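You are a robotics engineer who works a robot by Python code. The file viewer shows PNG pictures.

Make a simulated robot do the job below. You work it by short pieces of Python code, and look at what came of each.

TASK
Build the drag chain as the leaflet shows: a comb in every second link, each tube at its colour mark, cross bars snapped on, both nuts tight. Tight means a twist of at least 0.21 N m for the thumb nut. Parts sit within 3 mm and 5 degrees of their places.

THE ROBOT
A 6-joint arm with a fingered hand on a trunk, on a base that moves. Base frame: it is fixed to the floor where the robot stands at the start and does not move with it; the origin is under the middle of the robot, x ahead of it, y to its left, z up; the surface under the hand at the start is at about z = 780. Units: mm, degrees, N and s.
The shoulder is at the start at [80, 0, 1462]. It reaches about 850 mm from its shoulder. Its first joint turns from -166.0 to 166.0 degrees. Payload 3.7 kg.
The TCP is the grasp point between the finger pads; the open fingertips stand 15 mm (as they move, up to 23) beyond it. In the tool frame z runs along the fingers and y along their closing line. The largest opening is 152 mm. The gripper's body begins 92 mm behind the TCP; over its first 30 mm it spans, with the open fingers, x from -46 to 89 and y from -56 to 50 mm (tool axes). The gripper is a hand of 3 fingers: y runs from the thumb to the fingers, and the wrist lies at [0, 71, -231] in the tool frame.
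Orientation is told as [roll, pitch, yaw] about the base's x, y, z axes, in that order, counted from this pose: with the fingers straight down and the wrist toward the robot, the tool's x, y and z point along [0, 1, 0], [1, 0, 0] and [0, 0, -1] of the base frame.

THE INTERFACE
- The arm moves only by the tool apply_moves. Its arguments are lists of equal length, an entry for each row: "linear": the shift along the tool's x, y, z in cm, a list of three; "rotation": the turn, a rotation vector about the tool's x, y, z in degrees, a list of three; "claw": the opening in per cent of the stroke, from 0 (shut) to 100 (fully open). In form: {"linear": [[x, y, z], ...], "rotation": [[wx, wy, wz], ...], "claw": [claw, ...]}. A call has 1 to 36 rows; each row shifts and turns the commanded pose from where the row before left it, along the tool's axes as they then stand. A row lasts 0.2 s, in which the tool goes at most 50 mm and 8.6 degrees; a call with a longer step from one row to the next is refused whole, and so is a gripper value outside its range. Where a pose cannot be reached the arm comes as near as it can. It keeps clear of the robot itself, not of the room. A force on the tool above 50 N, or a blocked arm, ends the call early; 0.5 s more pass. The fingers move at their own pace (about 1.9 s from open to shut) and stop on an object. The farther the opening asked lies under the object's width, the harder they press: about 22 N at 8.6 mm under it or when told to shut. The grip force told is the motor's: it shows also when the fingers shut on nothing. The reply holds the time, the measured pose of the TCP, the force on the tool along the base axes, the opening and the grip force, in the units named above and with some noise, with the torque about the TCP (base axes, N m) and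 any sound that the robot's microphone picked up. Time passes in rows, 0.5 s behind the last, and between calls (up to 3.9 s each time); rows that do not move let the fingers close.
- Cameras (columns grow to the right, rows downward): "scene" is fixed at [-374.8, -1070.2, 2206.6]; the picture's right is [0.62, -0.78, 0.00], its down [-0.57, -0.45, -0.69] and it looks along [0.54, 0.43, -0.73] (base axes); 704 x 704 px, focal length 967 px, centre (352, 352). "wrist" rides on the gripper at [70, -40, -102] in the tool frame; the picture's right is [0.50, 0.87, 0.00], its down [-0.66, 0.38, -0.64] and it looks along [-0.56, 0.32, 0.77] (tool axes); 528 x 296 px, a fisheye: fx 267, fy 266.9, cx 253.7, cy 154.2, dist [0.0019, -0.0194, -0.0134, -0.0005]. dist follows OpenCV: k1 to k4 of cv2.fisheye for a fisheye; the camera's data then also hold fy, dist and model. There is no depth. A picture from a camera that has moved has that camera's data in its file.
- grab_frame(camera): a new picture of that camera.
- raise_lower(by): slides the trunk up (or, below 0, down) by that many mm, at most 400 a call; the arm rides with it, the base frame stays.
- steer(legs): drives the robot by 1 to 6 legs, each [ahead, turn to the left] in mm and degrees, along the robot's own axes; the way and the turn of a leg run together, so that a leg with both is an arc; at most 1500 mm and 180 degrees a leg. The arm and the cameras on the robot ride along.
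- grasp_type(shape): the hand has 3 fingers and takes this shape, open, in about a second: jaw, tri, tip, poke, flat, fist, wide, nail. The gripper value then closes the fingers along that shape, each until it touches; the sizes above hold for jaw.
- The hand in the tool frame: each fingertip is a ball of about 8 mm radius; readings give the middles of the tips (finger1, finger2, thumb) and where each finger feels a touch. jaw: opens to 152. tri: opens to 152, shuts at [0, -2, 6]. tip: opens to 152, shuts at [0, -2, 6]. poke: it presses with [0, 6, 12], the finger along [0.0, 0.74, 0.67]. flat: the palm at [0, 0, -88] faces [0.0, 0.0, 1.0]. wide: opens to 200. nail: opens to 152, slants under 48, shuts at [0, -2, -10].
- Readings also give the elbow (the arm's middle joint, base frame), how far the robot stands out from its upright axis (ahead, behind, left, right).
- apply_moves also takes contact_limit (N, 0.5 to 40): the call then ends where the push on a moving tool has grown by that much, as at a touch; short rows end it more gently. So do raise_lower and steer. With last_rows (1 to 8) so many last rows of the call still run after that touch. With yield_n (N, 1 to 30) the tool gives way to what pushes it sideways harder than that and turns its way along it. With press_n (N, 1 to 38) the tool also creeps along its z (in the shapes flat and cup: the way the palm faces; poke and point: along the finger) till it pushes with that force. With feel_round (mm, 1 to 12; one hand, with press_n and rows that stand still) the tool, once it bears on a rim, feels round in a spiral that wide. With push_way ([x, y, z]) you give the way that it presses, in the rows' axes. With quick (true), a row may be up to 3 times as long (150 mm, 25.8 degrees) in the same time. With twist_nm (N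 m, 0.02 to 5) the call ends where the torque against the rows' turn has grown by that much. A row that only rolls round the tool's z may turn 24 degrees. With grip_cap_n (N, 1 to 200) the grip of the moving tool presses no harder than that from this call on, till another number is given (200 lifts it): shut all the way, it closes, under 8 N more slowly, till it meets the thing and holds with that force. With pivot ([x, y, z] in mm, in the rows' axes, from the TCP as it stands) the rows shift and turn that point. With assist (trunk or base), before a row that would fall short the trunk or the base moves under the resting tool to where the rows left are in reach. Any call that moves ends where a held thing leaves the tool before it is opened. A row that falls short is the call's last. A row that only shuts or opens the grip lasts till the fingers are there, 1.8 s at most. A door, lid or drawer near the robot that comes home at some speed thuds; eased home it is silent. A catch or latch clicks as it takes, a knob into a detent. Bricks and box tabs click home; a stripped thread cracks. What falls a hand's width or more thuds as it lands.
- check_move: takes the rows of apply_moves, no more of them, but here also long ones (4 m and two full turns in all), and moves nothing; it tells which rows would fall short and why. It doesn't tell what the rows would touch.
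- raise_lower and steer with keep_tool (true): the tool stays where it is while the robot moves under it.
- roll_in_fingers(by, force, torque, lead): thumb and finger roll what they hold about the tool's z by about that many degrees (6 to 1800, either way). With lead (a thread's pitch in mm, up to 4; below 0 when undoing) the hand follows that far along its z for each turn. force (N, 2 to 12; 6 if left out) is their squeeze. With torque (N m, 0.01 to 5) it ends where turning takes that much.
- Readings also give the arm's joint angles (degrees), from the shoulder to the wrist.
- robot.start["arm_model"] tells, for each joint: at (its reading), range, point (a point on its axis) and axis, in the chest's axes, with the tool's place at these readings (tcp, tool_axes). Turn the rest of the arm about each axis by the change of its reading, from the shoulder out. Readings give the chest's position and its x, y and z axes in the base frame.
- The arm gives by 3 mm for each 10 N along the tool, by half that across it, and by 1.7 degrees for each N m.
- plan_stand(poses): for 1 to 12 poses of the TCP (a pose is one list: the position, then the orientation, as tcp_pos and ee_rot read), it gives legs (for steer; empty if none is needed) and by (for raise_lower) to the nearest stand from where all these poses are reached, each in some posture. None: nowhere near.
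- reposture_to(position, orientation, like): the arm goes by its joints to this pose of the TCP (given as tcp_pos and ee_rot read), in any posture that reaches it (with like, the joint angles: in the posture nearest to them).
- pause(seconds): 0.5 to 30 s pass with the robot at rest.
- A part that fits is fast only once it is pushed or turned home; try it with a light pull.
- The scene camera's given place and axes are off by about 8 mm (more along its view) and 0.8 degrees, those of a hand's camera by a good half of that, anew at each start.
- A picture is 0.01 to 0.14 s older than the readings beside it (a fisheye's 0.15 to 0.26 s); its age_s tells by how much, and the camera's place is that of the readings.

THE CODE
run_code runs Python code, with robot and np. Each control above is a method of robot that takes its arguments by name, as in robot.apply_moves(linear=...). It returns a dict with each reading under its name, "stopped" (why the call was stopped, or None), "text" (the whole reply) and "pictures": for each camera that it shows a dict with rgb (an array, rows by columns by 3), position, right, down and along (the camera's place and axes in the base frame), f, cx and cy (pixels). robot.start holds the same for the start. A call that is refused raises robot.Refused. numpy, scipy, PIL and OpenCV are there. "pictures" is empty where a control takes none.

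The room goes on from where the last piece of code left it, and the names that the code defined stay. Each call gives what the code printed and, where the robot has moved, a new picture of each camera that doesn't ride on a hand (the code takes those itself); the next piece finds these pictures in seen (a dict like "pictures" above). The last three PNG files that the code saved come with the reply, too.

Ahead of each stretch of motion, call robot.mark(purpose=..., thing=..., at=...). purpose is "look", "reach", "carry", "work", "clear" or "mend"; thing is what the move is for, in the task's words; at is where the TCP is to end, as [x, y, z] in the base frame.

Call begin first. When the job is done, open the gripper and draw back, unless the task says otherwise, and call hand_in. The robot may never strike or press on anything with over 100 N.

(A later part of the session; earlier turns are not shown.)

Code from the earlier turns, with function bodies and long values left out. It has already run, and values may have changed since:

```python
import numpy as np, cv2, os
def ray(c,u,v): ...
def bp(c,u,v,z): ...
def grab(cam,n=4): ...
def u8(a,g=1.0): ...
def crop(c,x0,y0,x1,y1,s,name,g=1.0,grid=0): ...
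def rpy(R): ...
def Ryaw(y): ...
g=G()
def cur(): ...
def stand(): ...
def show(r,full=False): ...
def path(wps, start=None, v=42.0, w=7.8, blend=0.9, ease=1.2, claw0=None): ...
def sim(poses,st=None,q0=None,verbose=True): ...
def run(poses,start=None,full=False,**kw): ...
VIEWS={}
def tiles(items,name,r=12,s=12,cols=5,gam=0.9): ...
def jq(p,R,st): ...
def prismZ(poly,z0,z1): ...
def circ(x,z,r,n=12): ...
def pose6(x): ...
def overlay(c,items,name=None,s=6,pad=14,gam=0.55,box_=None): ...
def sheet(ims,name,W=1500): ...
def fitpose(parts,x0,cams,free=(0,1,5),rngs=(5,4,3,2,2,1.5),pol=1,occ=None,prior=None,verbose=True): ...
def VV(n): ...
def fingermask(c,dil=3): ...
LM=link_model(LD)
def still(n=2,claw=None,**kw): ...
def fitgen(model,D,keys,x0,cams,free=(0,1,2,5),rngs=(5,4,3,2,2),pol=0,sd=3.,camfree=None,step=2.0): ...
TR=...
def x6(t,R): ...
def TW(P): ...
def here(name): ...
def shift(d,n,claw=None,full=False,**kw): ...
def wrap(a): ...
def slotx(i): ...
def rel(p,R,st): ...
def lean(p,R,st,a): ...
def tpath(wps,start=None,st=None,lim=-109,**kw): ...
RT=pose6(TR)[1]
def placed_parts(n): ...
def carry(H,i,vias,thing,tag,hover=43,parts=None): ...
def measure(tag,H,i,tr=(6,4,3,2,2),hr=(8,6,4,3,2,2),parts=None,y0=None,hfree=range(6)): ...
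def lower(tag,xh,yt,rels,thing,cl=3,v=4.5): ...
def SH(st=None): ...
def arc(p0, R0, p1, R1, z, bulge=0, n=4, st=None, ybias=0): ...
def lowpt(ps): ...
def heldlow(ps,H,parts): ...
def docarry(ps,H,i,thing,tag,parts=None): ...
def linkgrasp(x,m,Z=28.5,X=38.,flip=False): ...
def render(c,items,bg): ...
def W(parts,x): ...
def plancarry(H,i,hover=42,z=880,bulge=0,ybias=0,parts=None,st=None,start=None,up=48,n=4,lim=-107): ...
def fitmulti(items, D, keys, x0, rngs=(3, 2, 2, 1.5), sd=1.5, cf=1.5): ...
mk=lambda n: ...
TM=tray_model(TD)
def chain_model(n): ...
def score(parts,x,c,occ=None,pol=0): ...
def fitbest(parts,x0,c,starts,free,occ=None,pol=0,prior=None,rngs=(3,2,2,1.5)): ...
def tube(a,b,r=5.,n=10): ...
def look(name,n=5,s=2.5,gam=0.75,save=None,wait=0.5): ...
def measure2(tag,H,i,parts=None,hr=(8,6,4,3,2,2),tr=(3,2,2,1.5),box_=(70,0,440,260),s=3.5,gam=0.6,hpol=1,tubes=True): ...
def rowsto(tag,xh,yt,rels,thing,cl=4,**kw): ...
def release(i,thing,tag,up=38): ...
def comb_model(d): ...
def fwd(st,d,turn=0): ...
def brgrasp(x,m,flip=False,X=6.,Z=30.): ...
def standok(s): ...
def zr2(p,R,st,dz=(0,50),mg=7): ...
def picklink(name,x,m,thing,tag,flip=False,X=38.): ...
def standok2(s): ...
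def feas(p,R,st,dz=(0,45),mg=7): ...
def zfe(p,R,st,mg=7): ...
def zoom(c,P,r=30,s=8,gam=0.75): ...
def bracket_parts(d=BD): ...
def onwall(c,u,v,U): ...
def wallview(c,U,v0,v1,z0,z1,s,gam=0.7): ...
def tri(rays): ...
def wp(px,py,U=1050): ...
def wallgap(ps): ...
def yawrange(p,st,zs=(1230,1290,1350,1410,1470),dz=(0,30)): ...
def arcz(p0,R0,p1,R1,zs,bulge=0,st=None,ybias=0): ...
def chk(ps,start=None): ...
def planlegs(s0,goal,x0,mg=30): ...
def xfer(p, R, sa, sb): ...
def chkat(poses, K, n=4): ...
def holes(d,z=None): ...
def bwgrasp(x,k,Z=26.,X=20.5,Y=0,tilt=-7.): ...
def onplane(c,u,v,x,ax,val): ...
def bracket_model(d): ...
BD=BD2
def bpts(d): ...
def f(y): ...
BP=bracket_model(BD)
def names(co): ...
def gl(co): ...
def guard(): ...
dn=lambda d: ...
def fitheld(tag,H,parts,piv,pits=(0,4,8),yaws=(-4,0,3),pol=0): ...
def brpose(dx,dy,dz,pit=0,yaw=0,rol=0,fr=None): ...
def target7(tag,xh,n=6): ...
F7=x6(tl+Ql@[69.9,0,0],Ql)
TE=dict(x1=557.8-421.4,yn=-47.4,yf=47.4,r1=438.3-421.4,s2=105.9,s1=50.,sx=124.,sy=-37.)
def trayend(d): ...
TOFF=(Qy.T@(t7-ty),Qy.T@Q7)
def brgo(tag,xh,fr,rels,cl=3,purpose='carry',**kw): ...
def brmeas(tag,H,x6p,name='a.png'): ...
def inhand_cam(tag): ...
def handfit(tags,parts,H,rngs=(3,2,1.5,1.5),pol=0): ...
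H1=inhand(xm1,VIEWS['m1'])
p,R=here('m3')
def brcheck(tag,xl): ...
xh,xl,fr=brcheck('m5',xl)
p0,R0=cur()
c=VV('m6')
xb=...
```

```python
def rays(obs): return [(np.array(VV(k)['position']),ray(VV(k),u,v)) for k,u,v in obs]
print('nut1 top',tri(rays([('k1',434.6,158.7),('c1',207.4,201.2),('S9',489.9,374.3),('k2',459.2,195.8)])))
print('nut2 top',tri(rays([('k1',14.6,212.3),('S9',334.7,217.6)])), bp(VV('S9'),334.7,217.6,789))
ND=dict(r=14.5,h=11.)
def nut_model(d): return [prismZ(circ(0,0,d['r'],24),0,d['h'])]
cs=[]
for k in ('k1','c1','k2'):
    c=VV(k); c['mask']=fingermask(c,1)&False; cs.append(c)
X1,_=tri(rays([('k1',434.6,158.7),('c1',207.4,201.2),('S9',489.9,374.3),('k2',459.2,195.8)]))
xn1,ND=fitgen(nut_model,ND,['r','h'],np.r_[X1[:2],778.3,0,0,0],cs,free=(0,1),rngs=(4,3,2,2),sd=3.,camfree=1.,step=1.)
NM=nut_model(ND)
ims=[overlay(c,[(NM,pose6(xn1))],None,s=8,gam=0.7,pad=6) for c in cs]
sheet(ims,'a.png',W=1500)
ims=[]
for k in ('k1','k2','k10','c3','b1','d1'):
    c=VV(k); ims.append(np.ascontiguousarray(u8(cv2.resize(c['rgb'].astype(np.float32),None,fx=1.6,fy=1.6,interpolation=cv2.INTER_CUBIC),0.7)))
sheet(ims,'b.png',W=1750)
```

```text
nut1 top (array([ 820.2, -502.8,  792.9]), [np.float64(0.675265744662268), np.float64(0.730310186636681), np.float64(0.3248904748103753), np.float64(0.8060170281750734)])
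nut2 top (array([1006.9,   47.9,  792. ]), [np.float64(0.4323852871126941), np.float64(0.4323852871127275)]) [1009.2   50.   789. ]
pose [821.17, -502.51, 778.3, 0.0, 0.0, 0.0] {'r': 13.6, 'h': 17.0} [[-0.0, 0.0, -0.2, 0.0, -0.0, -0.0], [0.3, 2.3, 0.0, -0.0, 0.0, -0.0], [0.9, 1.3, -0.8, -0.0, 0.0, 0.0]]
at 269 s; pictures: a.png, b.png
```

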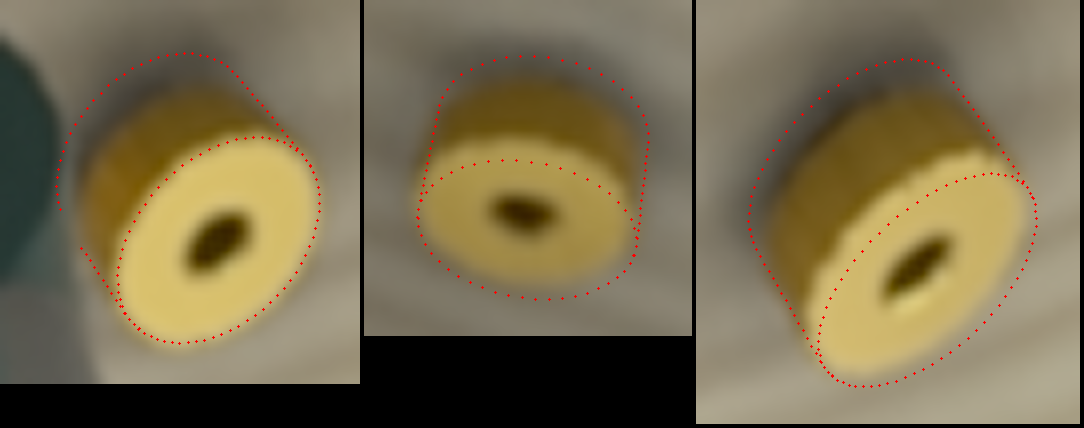

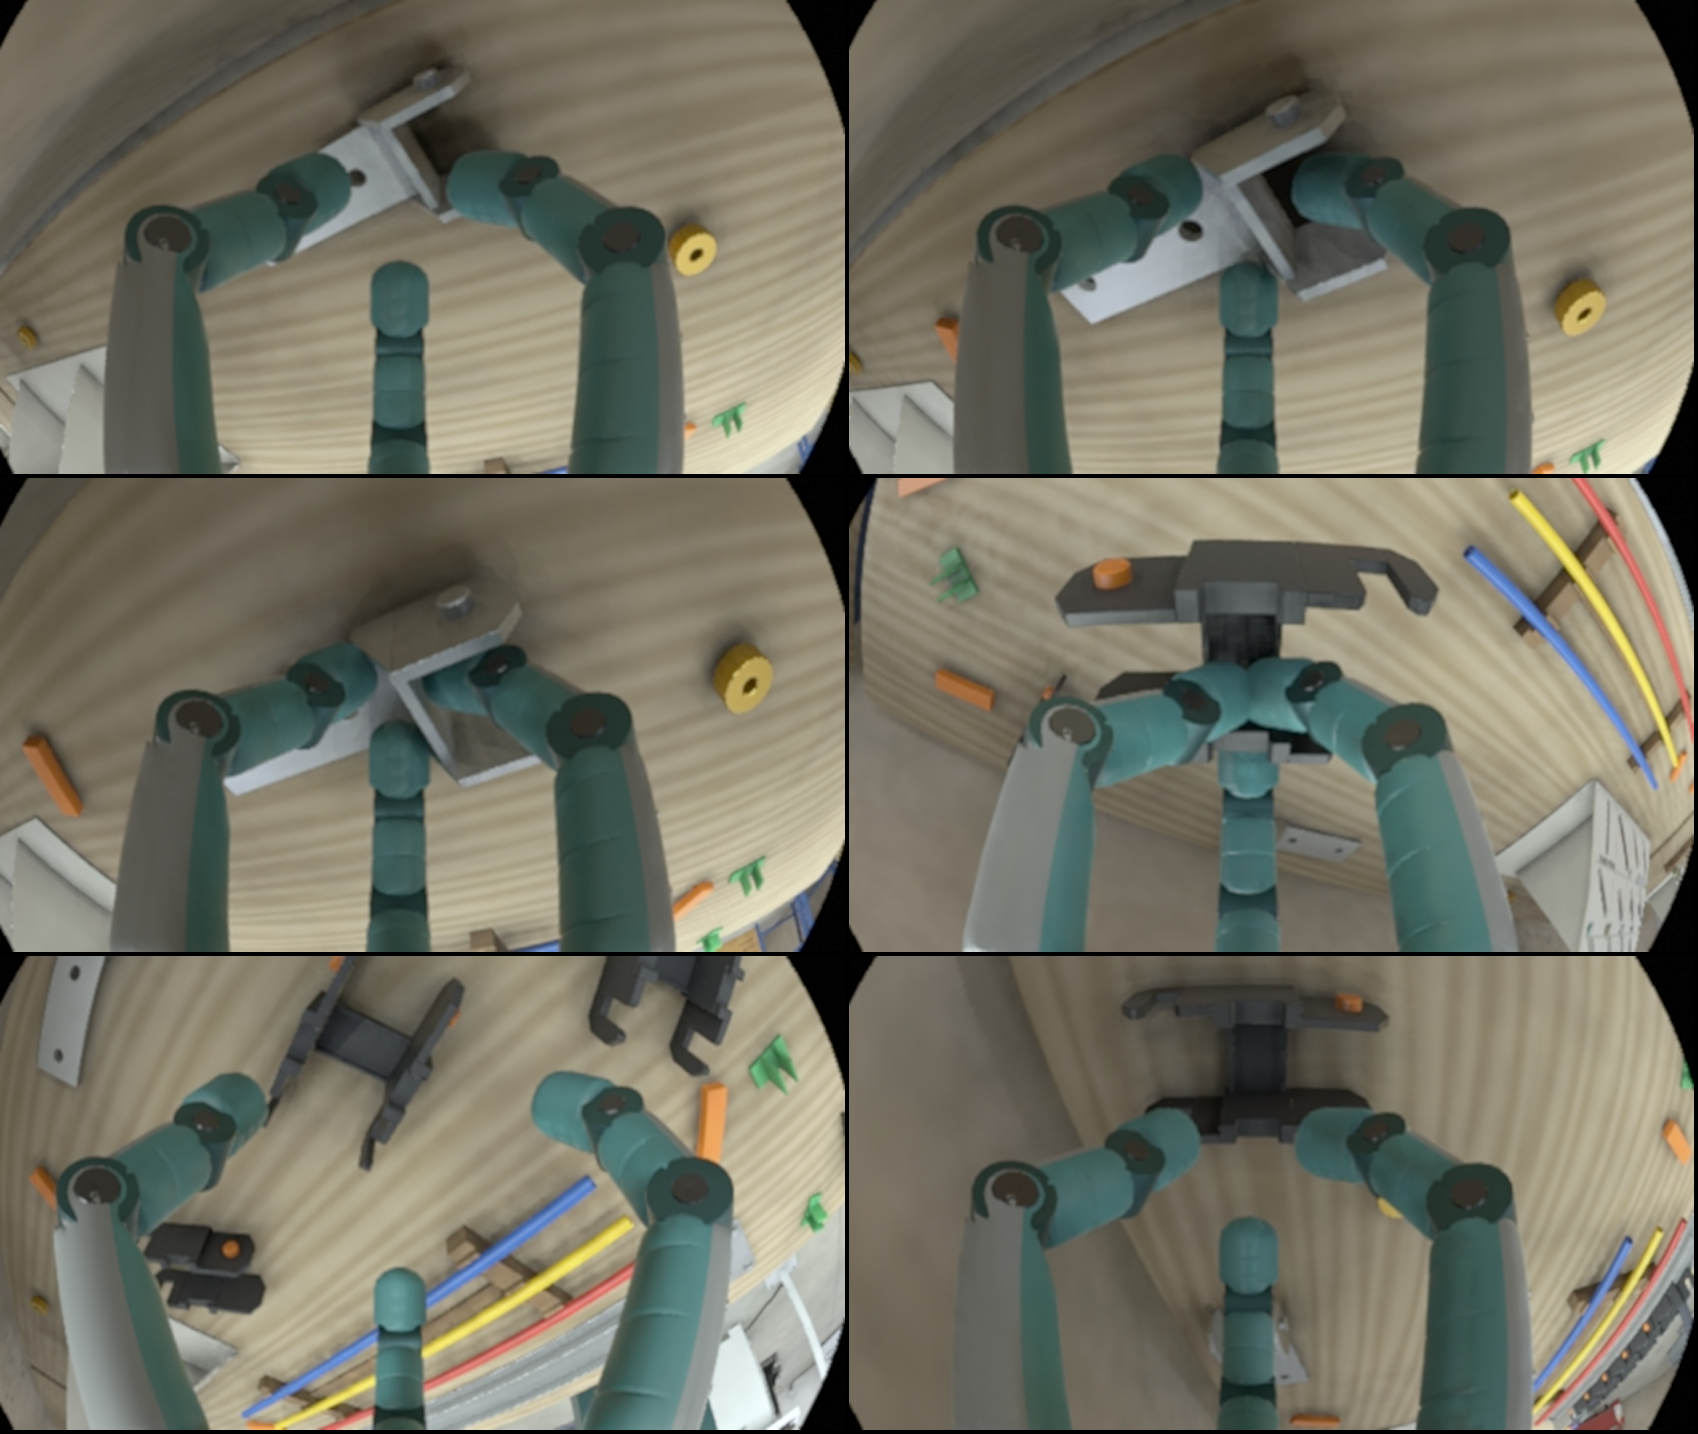

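```python
guard()
def chan(c,kind='yellow'):
    I=c['rgb'].astype(float); S=I.sum(-1)+20
    if kind=='yellow': Y=((I[...,0]+I[...,1])/2-I[...,2])/S*600
    elif kind=='green': Y=(I[...,1]-(I[...,0]+I[...,2])/2)/S*700
    elif kind=='orange': Y=(I[...,0]-I[...,2])/S*450
    d={k:v for k,v in c.items() if k not in ('spl','mask','rgb')}; d['rgb']=np.repeat(Y[...,None],3,-1); d['mask']=fingermask(c,2) if kind!='green' else np.zeros(Y.shape,bool); return d
cs=[chan(VV(k)) for k in ('k1','c1','k2','k10')]
for c in cs: c['mask']=c['mask']&False
ND=dict(r=14.,h=13.)
xn1,ND=fitgen(nut_model,ND,['r','h'],np.r_[820.3,-502.8,779.,0,0,0],cs,free=(0,1,2),rngs=(3,2,2,1.5),pol=-1,sd=3.,camfree=1.,step=1.); NM=nut_model(ND)
st=stand(); st2=st[:3]+(1350.,); DZ=st[3]-1350
pg=np.r_[xn1[:2],778.5+16.2]; Rg=Ryaw(88)
print(jq(pg,Rg,st2),jq(pg+[0,0,40],Rg,st2),[ (y,jq(TW([527.3,1.4,21]),Ryaw(y),st2)) for y in (10,35,60)])
robot.mark(purpose='reach',thing='first thumb nut',at=pg.round(1).tolist())
r=robot.grasp_type(shape='tip'); g.claw=100; show(r)
p0,R0=cur(); ph=pg+[0,0,42+DZ]
ps=tpath(arcz(p0,R0,ph,Rg,[885,915,945],0)+[(ph,Rg,30)],lim=-107); ps=[(p,R,max(30,100-70*(i+1)/(len(ps)-2))) for i,(p,R,c) in enumerate(ps)]; q,bad=sim(ps); print(lowpt(ps)); assert not bad
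r=run(ps); assert not r['stopped']
r=show(robot.raise_lower(by=-float(DZ))); look('n1')
c=chan(VV('n1')); xn=fitpose(NM,xn1,[c],free=(0,1),rngs=(8,6,4,3,2,2),pol=-1); overlay(VV('n1'),[(NM,pose6(xn))],'a.png',s=5,box_=(130,30,380,220),gam=0.7)
```

```text
pose [821.1, -502.39, 783.72, 0.0, 0.0, 0.0] {'r': 14.1, 'h': 10.0} [[0.3, -1.0, 1.5, 0.0, -0.0, -0.0], [0.8, 0.6, -0.8, -0.0, 0.0, -0.0], [0.3, 0.5, -0.6, -0.0, 0.0, -0.0], [-0.2, -0.7, -0.1, 0.0, -0.0, -0.0]]
([35, 40, 38, -36, -55, -117], 36) ([35, 37, 53, -32, -65, -124], 47) [(10, ([77, 0, 104, -40, -97, -102], 17)), (35, ([78, -5, 109, -34, -82, -123], 33)), (60, ([83, -9, 112, -19, -68, -150], 22))]
STOP: None time_s 269.7 | tcp_pos [432.3, -316.3, 853.8] | ee_rot [-3.2, 2.3, 22.0] | force [0.4, -0.4, 0.0] | ft_torque [0.01, 0.0, -0.02] | opening 142.1 | grasp_force 0.0 | fingertips [[72.2, 41.1, 5.9], [-72.0, 42.5, 7.0], [0.4, -83.1, 6.5]] | joint angles [70.0, -17.3, 0.0, 101.6, -42.3, -76.7, -91.5] | chest position [383.4, -80.3, 1478.1]
rows 17 margin 36 maxdq 7 leaflet 300 armlow 1059 end [35.0, 37.0, 53.0, -32.0, -65.0, -124.0]  
839.3017764835928
STOP: None time_s 273.8 | tcp_pos [821.8, -499.7, 964.7] | ee_rot [-0.2, 0.1, 88.0] | force [0.7, 0.1, -0.3] | ft_torque [0.02, 0.02, 0.01] | opening 44.7 | grasp_force 0.0 | fingertips [[26.5, 14.7, 5.5], [-26.0, 15.3, 6.3], [-0.4, -29.2, 6.0]] | joint angles [35.3, 37.0, 0.0, 53.8, -32.1, -65.5, -124.1] | chest position [383.4, -80.3, 1478.1]
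   > joints allow a turn about the tool's z of: [30.0, -30.0]
STOP: None time_s 275.9 | tcp_pos [820.9, -500.6, 836.4] | ee_rot [-0.3, 0.1, 88.0] | force [-0.3, -0.4, 0.4] | ft_torque [0.0, 0.03, -0.01] | opening 44.7 | grasp_force 0.2 | fingertips [[26.6, 15.1, 6.1], [-27.5, 15.0, 5.6], [0.0, -31.1, 7.1]] | joint angles [35.4, 37.1, 0.0, 53.7, -32.1, -65.4, -124.0] | chest position [382.6, -79.5, 1349.2]
fit [821.46, -502.29, 783.72, 0.0, 0.0, 0.0] n 79 med 0.61 in 0.54
at 276 s; pictures: scene, a.png
```

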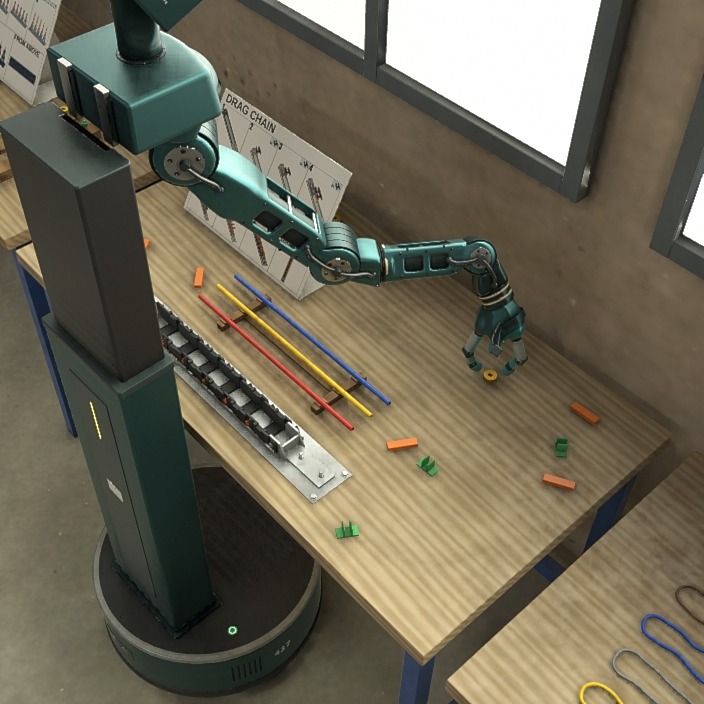

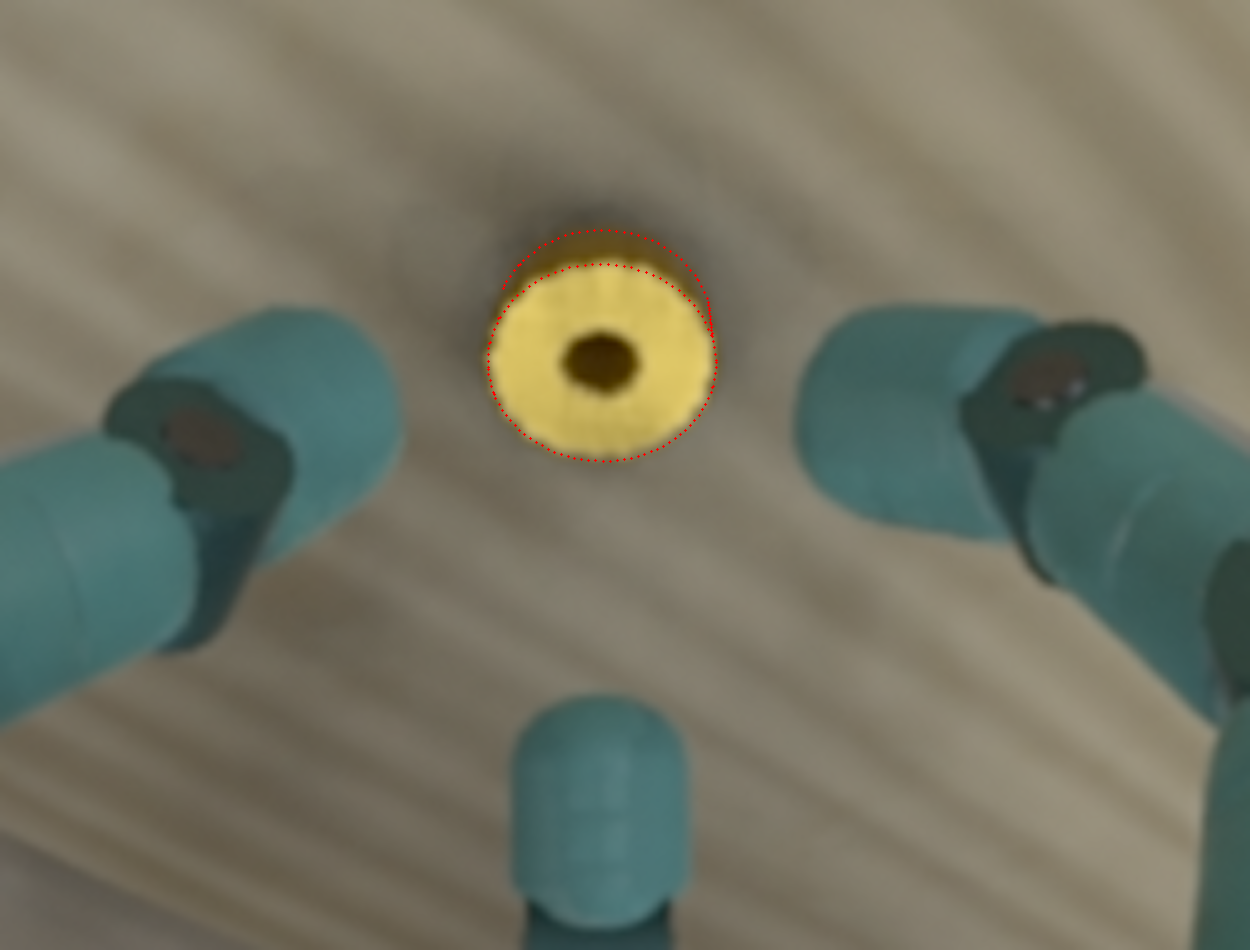

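```python
s0=here('n1'); pg=np.r_[xn[:2],796.]; Rg=Ryaw(88)
ps=path([(pg+[0,0,18],Rg,27),(pg,Rg,26)],start=s0,v=15,blend=0.6); q,bad=sim(ps); assert not bad
r=run(ps,start=s0); r=show(still(3,0,grip_cap_n=14.))
robot.mark(purpose='carry',thing='first thumb nut',at=TW([527.3,1.4,32]).round(1).tolist())
p0,R0=cur(); r=run(path([(p0+[0,0,40],R0)],v=16)); look('n2')
c=chan(VV('n2')); p,R=here('n2'); xh=fitpose(NM,np.r_[p-[0,0,12.3],0,0,0],[c],free=(0,1,2),rngs=(6,4,3,2,2),pol=-1); overlay(VV('n2'),[(NM,pose6(xh))],'a.png',s=6,box_=(160,60,340,220),gam=0.7); print(R.T@(xh[:3]-p))
```

```text
rows 4 margin 37 maxdq 6 leaflet 246 armlow 1010 end [35.0, 40.0, 39.0, -36.0, -56.0, -117.0]  
STOP: None time_s 277.8 | tcp_pos [821.1, -501.7, 797.1] | ee_rot [0.1, -0.2, 88.3] | force [-0.5, -0.7, 0.8] | ft_torque [0.02, -0.01, 0.01] | opening 40.0 | grasp_force 0.0 | fingertips [[23.7, 14.0, 6.2], [-23.6, 14.1, 5.5], [0.2, -28.5, 6.3]] | joint angles [35.4, 40.1, 0.0, 39.0, -35.3, -55.7, -117.4] | chest position [382.5, -79.4, 1349.2]
   > joints allow a turn about the tool's z of: [10.0, -30.0]
STOP: None time_s 279.3 | tcp_pos [822.3, -500.5, 796.4] | ee_rot [0.1, -0.3, 88.3] | force [-0.4, 0.2, -0.5] | ft_torque [0.01, 0.0, -0.03] | opening 22.3 | grasp_force 13.6 | fingertips [[16.2, 9.4, 6.3], [-16.1, 8.8, 5.6], [0.1, -20.1, 5.8]] | joint angles [35.5, 40.3, 0.0, 38.4, -35.5, -55.4, -117.2] | chest position [382.6, -79.4, 1349.2]
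   > mean force: [-0.25, 0.06, 0.25]
   > touch: [[12.3, 5.5, 6.3], [-12.3, 5.0, 6.3], [-0.2, -14.1, 6.6]]
   > joints allow a turn about the tool's z of: [10.0, -30.0]
STOP: None time_s 280.6 | tcp_pos [821.6, -499.6, 833.9] | ee_rot [0.2, -0.3, 88.3] | force [0.1, 0.2, -0.3] | ft_torque [-0.01, 0.01, 0.01] | opening 22.3 | grasp_force 14.2 | fingertips [[16.2, 9.4, 6.3], [-16.1, 8.8, 5.6], [0.1, -20.1, 5.8]] | joint angles [35.3, 37.5, 0.0, 52.5, -31.9, -64.9, -124.3] | chest position [382.8, -79.7, 1349.2]
   > touch: [[11.6, 4.5, 6.2], [-11.2, 4.7, 6.8], [0.1, -13.5, 5.6]]
   > joints allow a turn about the tool's z of: [30.0, -30.0]
fit [824.11, -500.68, 822.27, 0.0, 0.0, 0.0] n 56 med 0.28 in 0.84
[-1.5 -0.3 11.8]
at 281 s; pictures: scene, a.png
```

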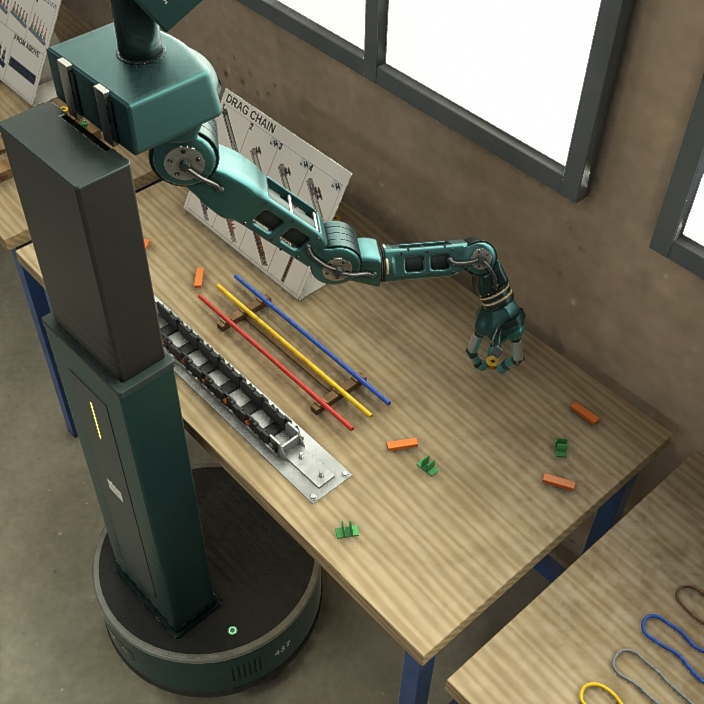

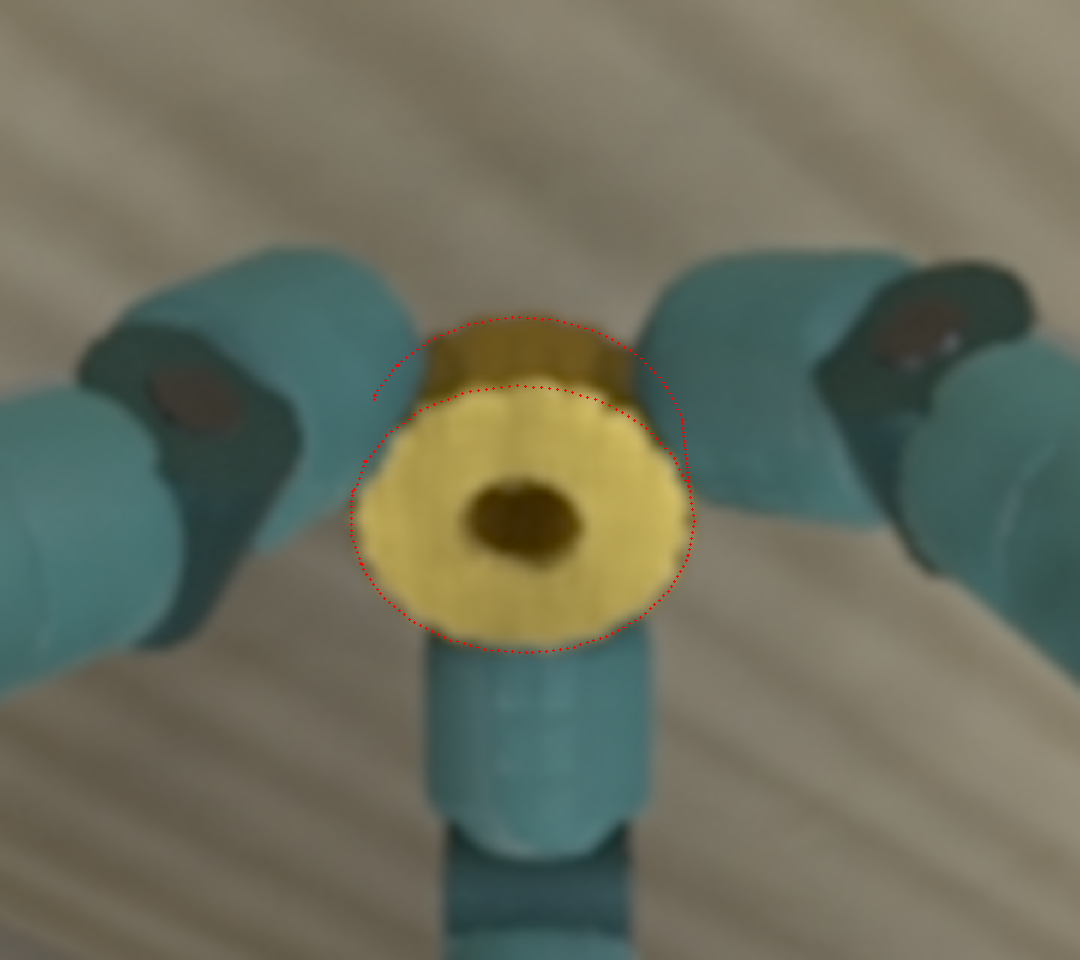

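```python
S2=TW([527.3,1.4,18.3]); S1=TW([471.4,1.4,18.3]); p0,R0=cur(); Rh=Ryaw(48); ph=S2+[0,0,17.5+28]
ps=tpath(arcz(p0,R0,ph,Rh,[858,862,858],0)+[(ph,Rh)],lim=-107); q,bad=sim(ps); assert not bad; chk(ps)
r=run(ps); look('n3'); c=VV('n3'); p,R=here('n3')
STUD2=[prismZ(circ(0,0,3.2,16),4.6,18.3)]
overlay(c,[(STUD2,pose6(np.r_[S2[:2],782.3,0,0,0])),(BP,pose6(slotx(7)+np.r_[RT@[-1.5,1.4,0],0,0,0])),(TM,pose6(TR+np.r_[RT@[1.4,1.4,0],0,0,0]))],'a.png',s=3,box_=(0,0,528,296),gam=1.0)
crop(c,215,60,285,170,12,'b.png',g=1.5,grid=10)
```

```text
rows 12 margin 28 maxdq 10 leaflet 248 armlow 938 end [80.0, -6.0, 119.0, -27.0, -83.0, -140.0]  
every row is in reach
fingertips at the last pose, as now bent (base frame): [[417.0, -380.0, 840.0], [441.0, -402.0, 841.0], [409.0, -413.0, 840.0]]
STOP: None time_s 284.0 | tcp_pos [422.1, -397.8, 845.3] | ee_rot [-0.1, 0.0, 47.8] | force [0.0, -0.5, -0.8] | ft_torque [0.0, -0.01, 0.02] | opening 22.3 | grasp_force 13.9 | fingertips [[14.4, 8.0, 6.0], [-15.6, 9.4, 5.1], [0.1, -20.1, 5.8]] | joint angles [80.4, -6.0, 0.0, 118.8, -26.6, -82.5, -139.7] | chest position [382.7, -79.6, 1349.2]
   > touch: [[11.2, 4.9, 6.0], [-11.8, 5.2, 6.2], [0.3, -15.1, 6.2]]
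   > joints allow a turn about the tool's z of: [50.0, -20.0]
at 284 s; pictures: scene, a.png, b.png
```

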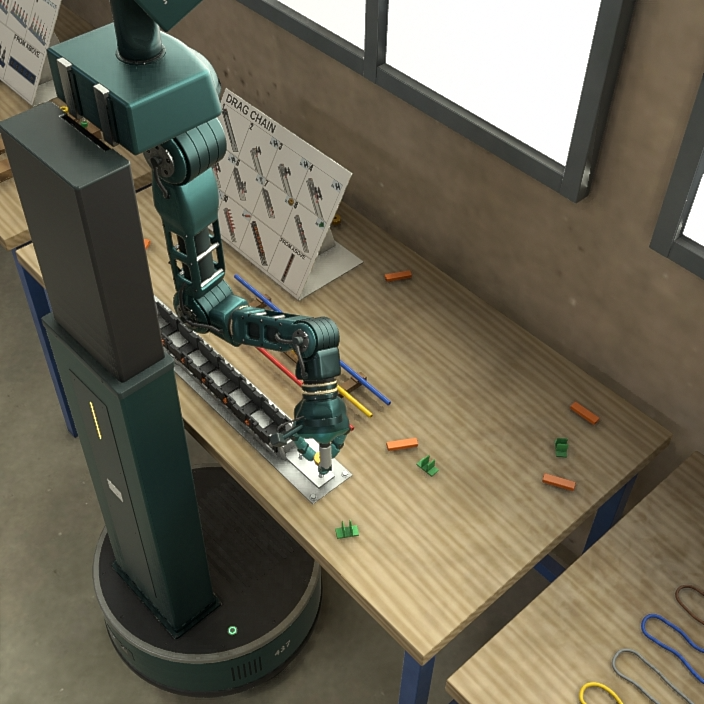

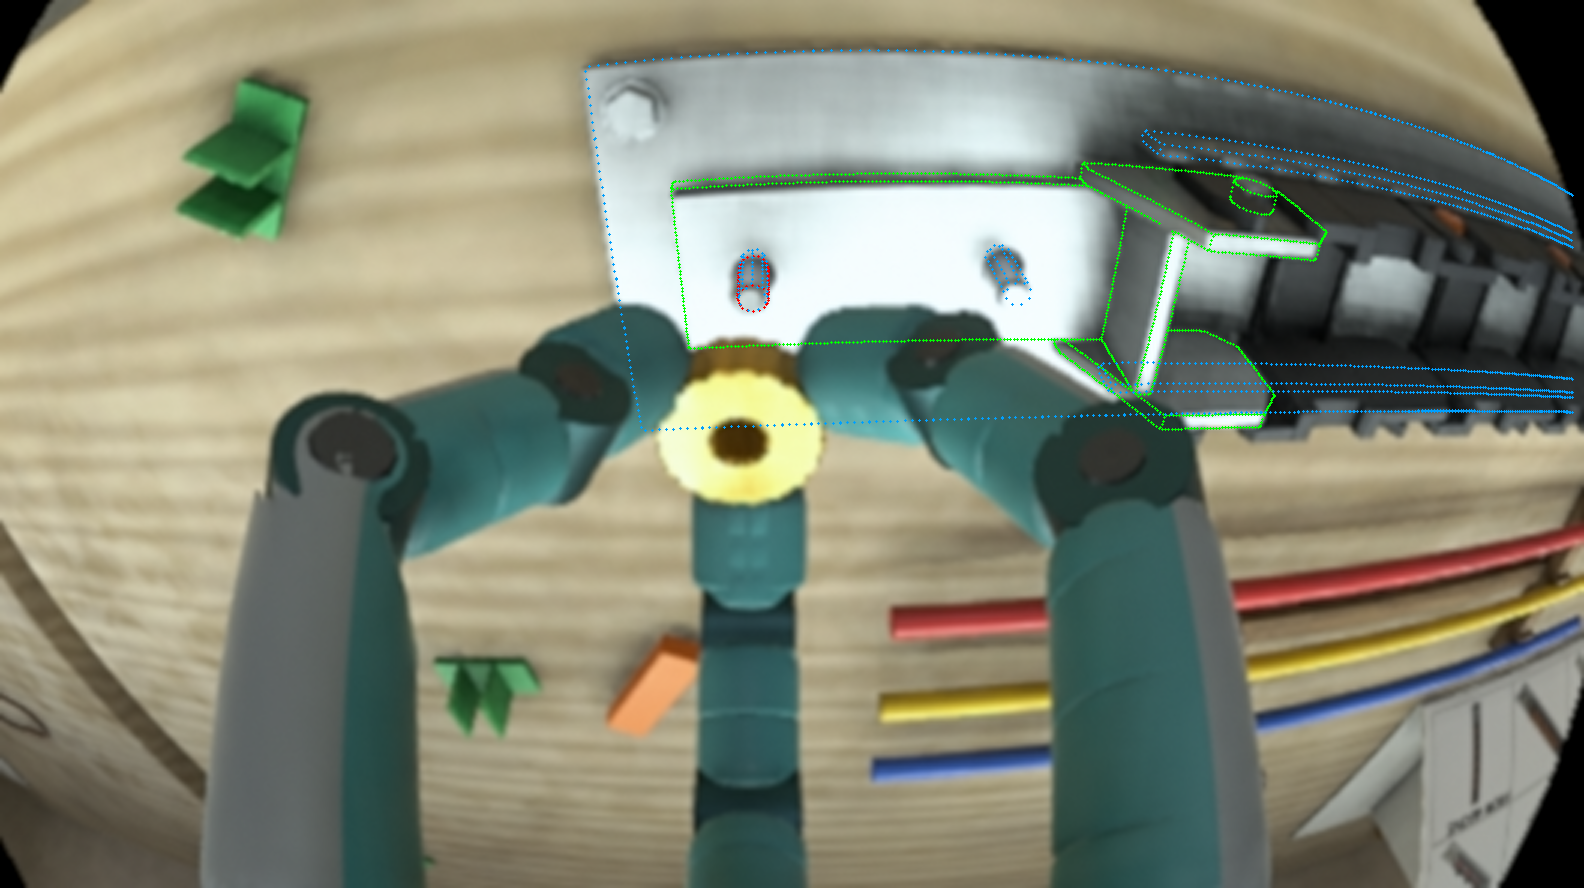

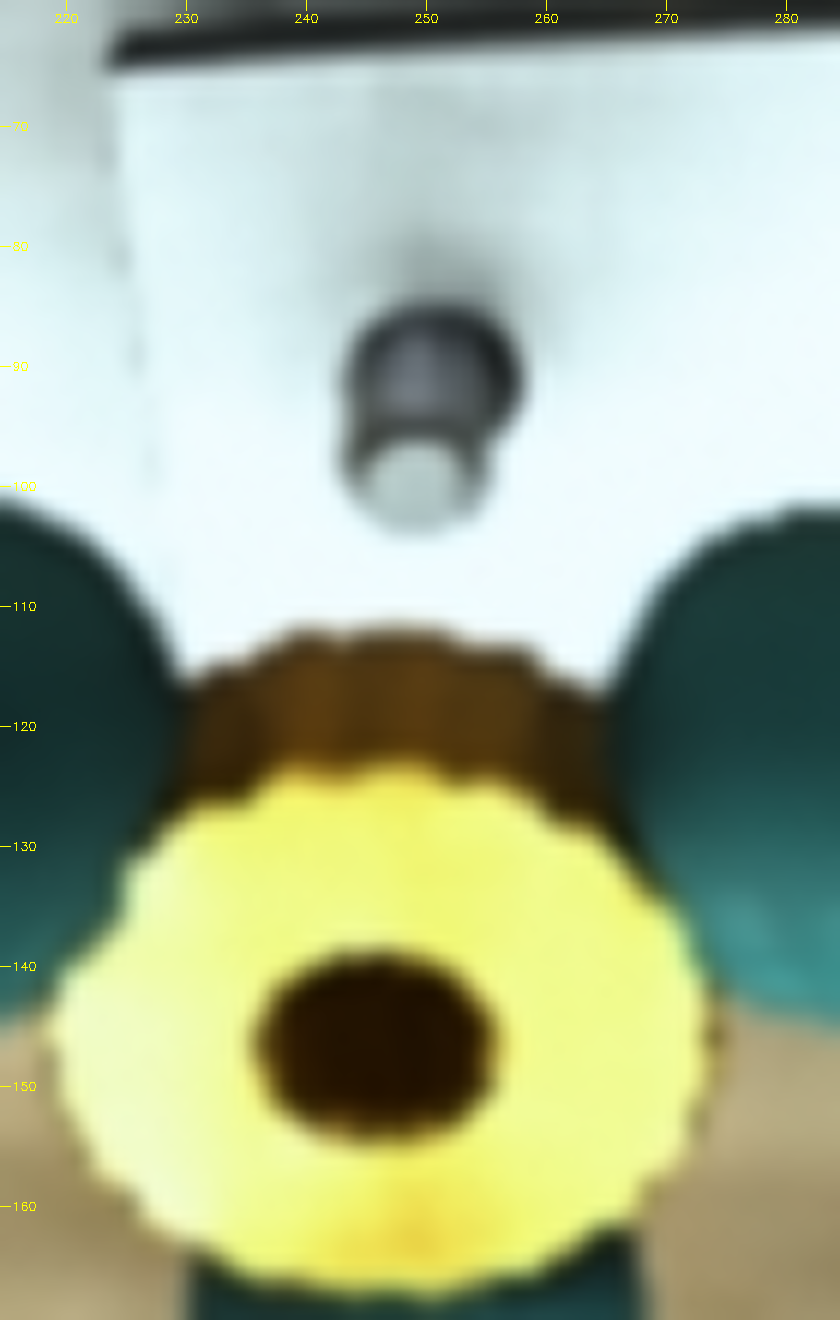

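```python
c=VV('n3'); p,R=here('n3')
st_=bp(c,249,100.1,801.); nt=bp(c,246,146.8,p[2]-1.0); print('stud',st_,'nut',nt,'in hand',R.T@(nt-p),'plate hole',bp(c,250.5,91.3,787.2))
d=st_-nt; tgt=p+[d[0],d[1],0]; z0=801+17.3
Rt=Ryaw(rpy(R)[2])
ps=path([(np.r_[tgt[:2],z0+12],Rt),(np.r_[tgt[:2],z0+2.5],Rt)],start=(p,R),v=9,blend=0.5); run(ps,start=(p,R))
r=shift([0,0,-10],5,contact_limit=3); look('n4'); crop(VV('n4'),200,80,300,185,10,'a.png',g=1.2,grid=10)
```

```text
stud [ 422.3 -398.8  801. ] nut [ 423.6 -400.   844.9] in hand [-0.6 -1.   1. ] plate hole [ 423.4 -398.2  787.2]
STOP: None time_s 285.8 | tcp_pos [420.7, -396.7, 819.6] | ee_rot [-0.1, 0.0, 48.0] | force [0.6, -0.2, -0.7] | ft_torque [-0.01, 0.01, -0.03] | opening 22.2 | grasp_force 13.6 | fingertips [[16.2, 9.3, 6.1], [-15.4, 8.9, 6.6], [0.0, -18.5, 6.5]] | joint angles [80.7, -6.9, 0.0, 114.2, -27.0, -77.5, -137.6] | chest position [382.7, -79.5, 1349.2]
   > touch: [[12.0, 4.6, 5.7], [-12.5, 5.7, 5.9], [0.2, -14.3, 6.0]]
   > joints allow a turn about the tool's z of: [60.0, -20.0]
STOP: None time_s 287.3 | tcp_pos [421.2, -397.1, 809.5] | ee_rot [-0.1, 0.0, 48.0] | force [0.7, 0.6, -0.2] | ft_torque [0.05, 0.02, 0.02] | opening 22.6 | grasp_force 13.7 | fingertips [[16.2, 9.3, 6.1], [-15.4, 8.9, 6.6], [0.0, -18.5, 6.5]] | joint angles [80.6, -7.2, 0.0, 112.4, -27.2, -75.6, -136.5] | chest position [382.8, -79.5, 1349.2]
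   > touch: [[11.6, 4.7, 6.0], [-11.8, 5.1, 5.8], [0.0, -14.0, 5.9]]
   > joints allow a turn about the tool's z of: [60.0, -20.0]
at 288 s; pictures: scene, a.png
```

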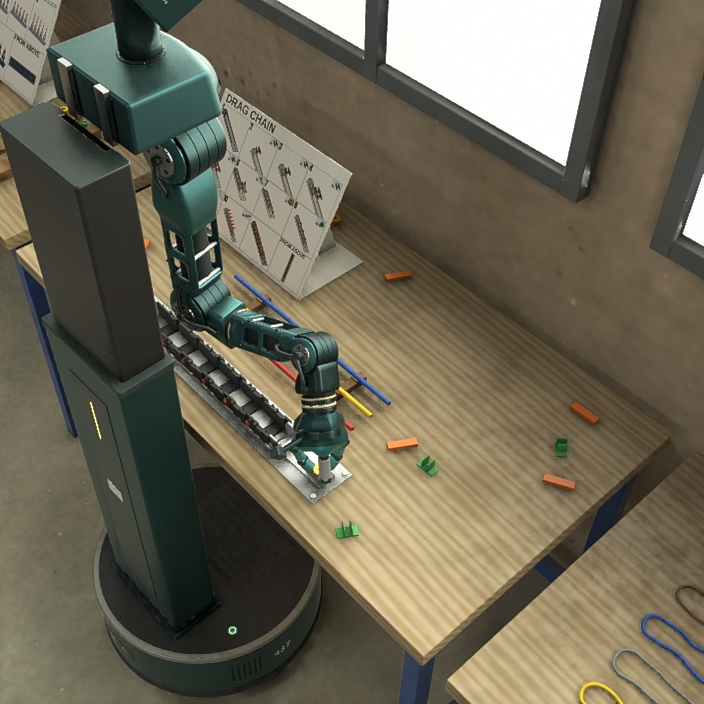

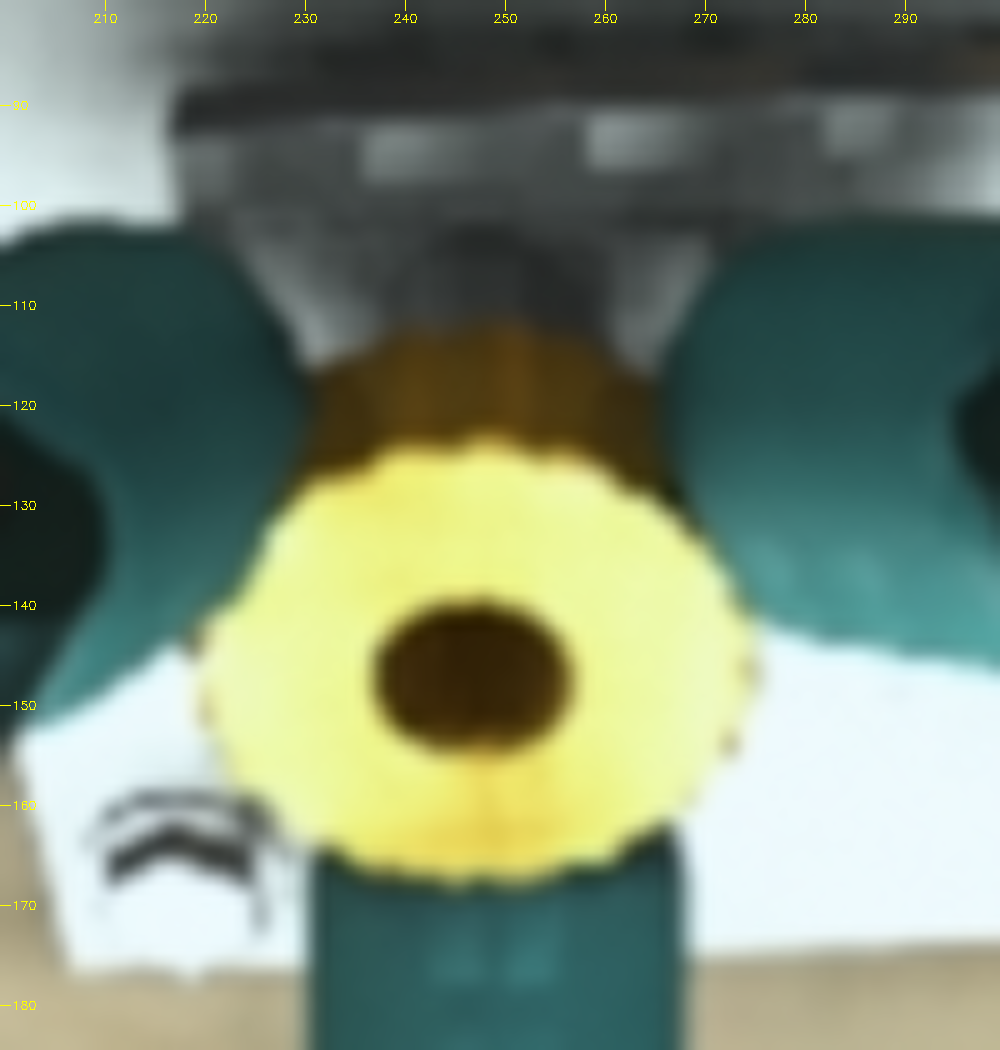

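```python
r=shift([0,0,-6],4,contact_limit=3); r=robot.pause(seconds=0.5); show(r); look('n5',wait=0)
VIEWS['Sn5']=grab('scene',6); crop(VV('Sn5'),290,440,350,500,16,'b.png',g=0.9,grid=10); crop(VV('n5'),200,80,300,185,10,'a.png',g=1.2,grid=10)
```

```text
STOP: stopped in row 4: the force on the tool changed by as much as was asked; the commanded pose now lies on the row's line, as far along as the tool got time_s 289.1 | tcp_pos [422.1, -397.2, 809.7] | ee_rot [-0.1, 0.0, 48.0] | force [0.2, 0.2, 0.6] | ft_torque [0.02, -0.01, 0.0] | opening 22.7 | grasp_force 14.1 | fingertips [[16.2, 9.3, 6.1], [-15.4, 8.9, 6.6], [0.0, -18.5, 6.5]] | joint angles [80.5, -7.2, 0.0, 112.0, -27.3, -75.3, -136.3] | chest position [382.8, -79.4, 1349.2]
   > touch: [[12.3, 5.3, 5.2], [-12.0, 5.2, 6.7], [-0.1, -14.1, 6.6]]
   > joints allow a turn about the tool's z of: [60.0, -20.0]
   > stopped in row 4: the force on the tool changed by as much as was asked; the commanded pose now lies on the row's line, as far along as the tool got
STOP: None time_s 289.6 | tcp_pos [422.1, -397.2, 809.7] | ee_rot [-0.1, 0.0, 48.0] | force [0.1, -0.1, -0.1] | ft_torque [0.05, 0.01, 0.01] | opening 22.7 | grasp_force 13.7 | fingertips [[16.2, 9.3, 6.1], [-15.4, 8.9, 6.6], [0.0, -18.5, 6.5]] | joint angles [80.5, -7.2, 0.0, 112.0, -27.3, -75.3, -136.3] | chest position [382.7, -79.4, 1349.2]
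   > mean force: [0.24, 0.22, 0.47]
   > touch: [[12.3, 4.9, 5.3], [-11.9, 5.2, 5.9], [-0.1, -13.9, 5.5]]
at 290 s; pictures: scene, b.png, a.png
```

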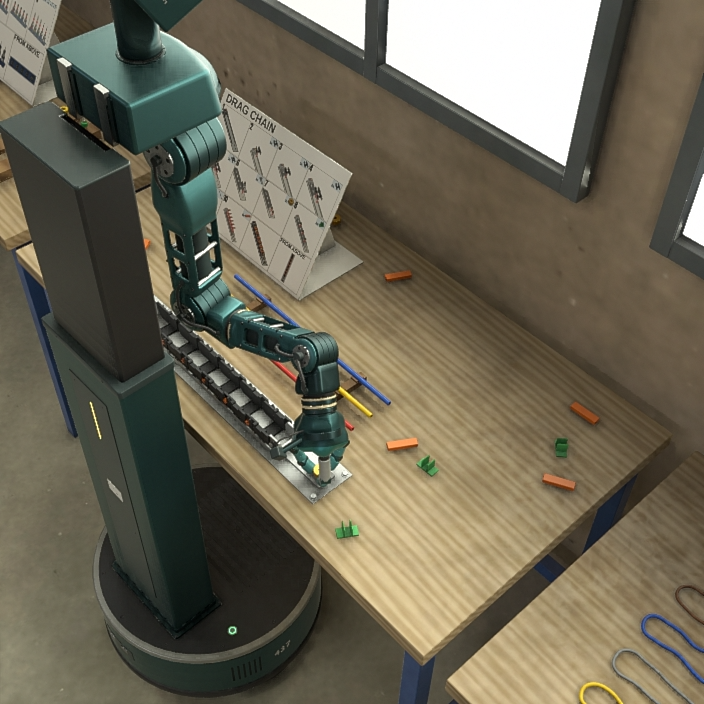

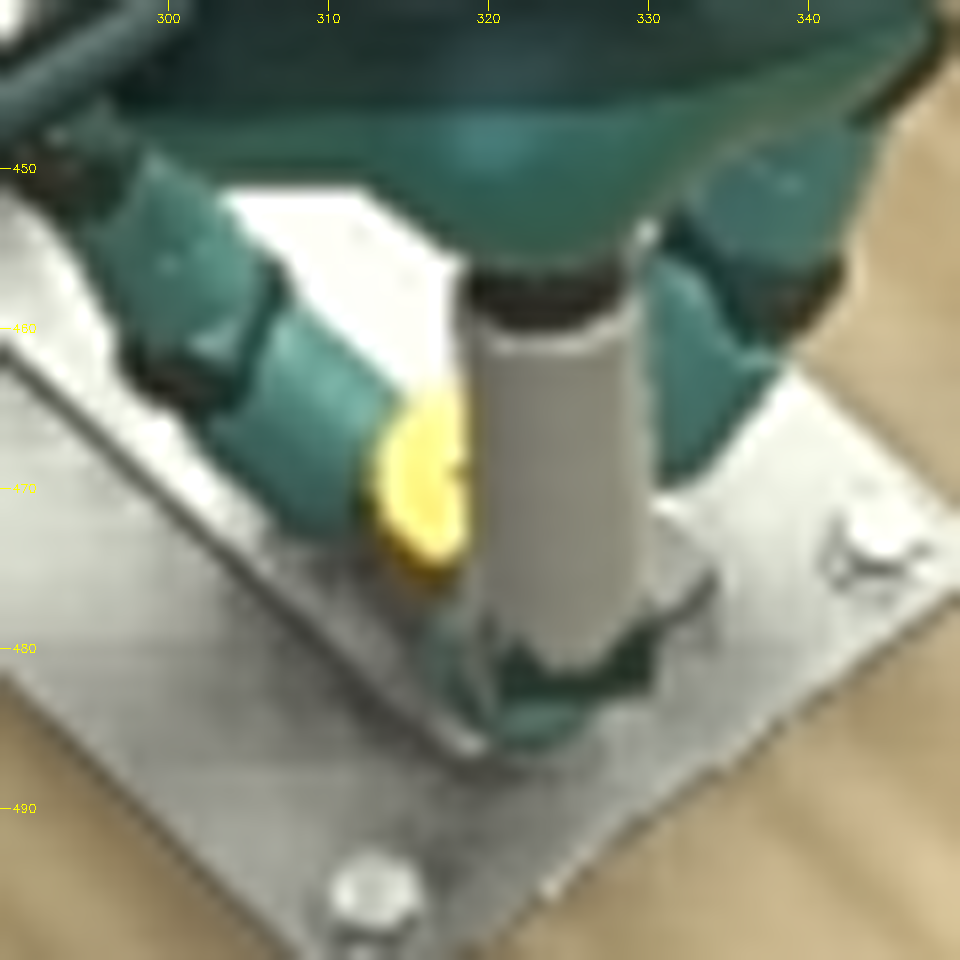

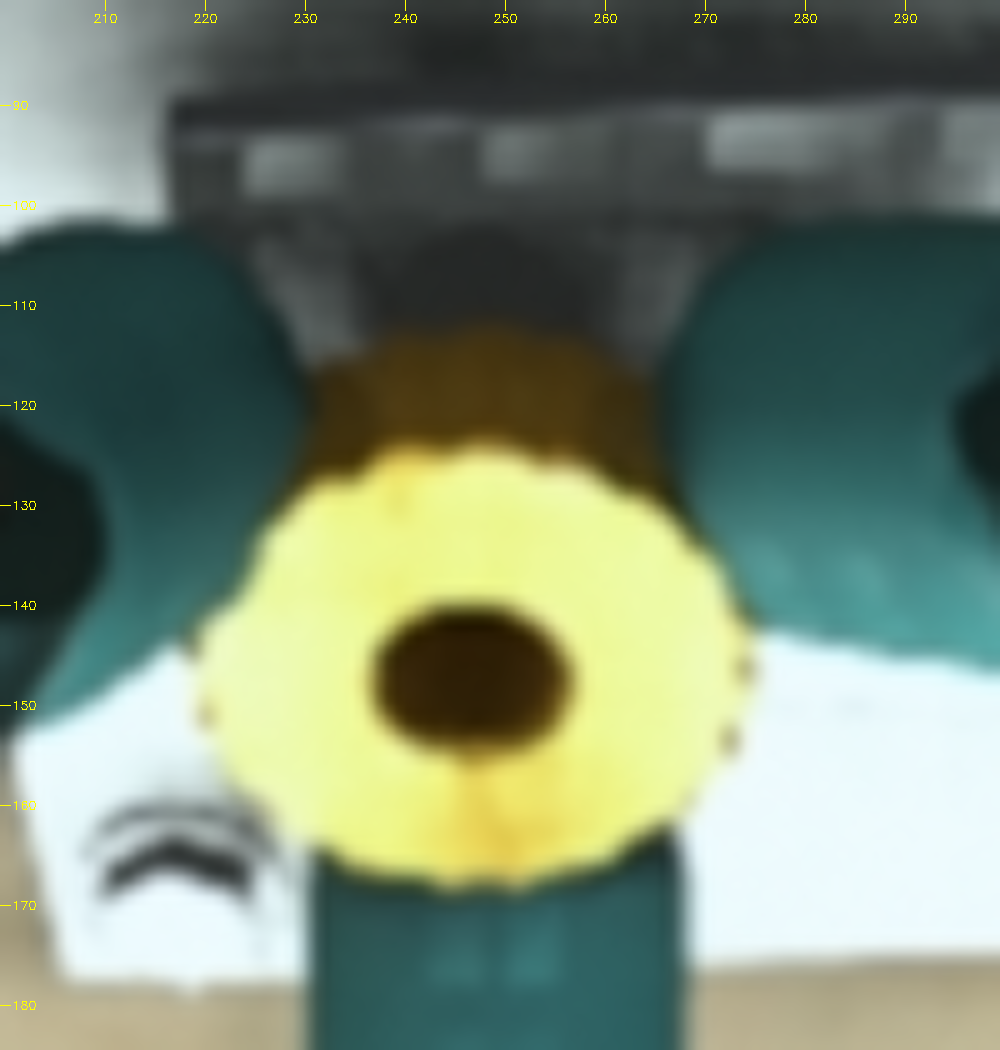

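```python
p0,R0=cur(); robot.mark(purpose='work',thing='first thumb nut',at=(p0-[0,0,4.5]).round(1).tolist())
r=robot.roll_in_fingers(by=720,force=8,torque=0.27,lead=1.25); show(r); look('n6')
crop(VV('n6'),190,80,310,195,9,'a.png',g=1.2,grid=10)
```

```text
STOP: None time_s 353.9 | tcp_pos [420.4, -399.2, 806.0] | ee_rot [-1.4, 0.1, 7.6] | force [-0.9, 0.2, 0.7] | ft_torque [0.0, 0.02, -0.01] | opening 31.0 | grasp_force 0.1 | fingertips [[20.7, 11.2, 6.2], [-20.9, 11.8, 6.1], [-0.8, -23.4, 6.7]] | joint angles [76.4, -0.6, 0.0, 104.4, -40.6, -98.3, -99.5] | chest position [382.6, -79.5, 1349.2]
   > mean force: [0.66, 0.46, 0.16]
   > fingers rolled: 320.0
   > strokes: 10
at 354 s; pictures: scene, a.png
```

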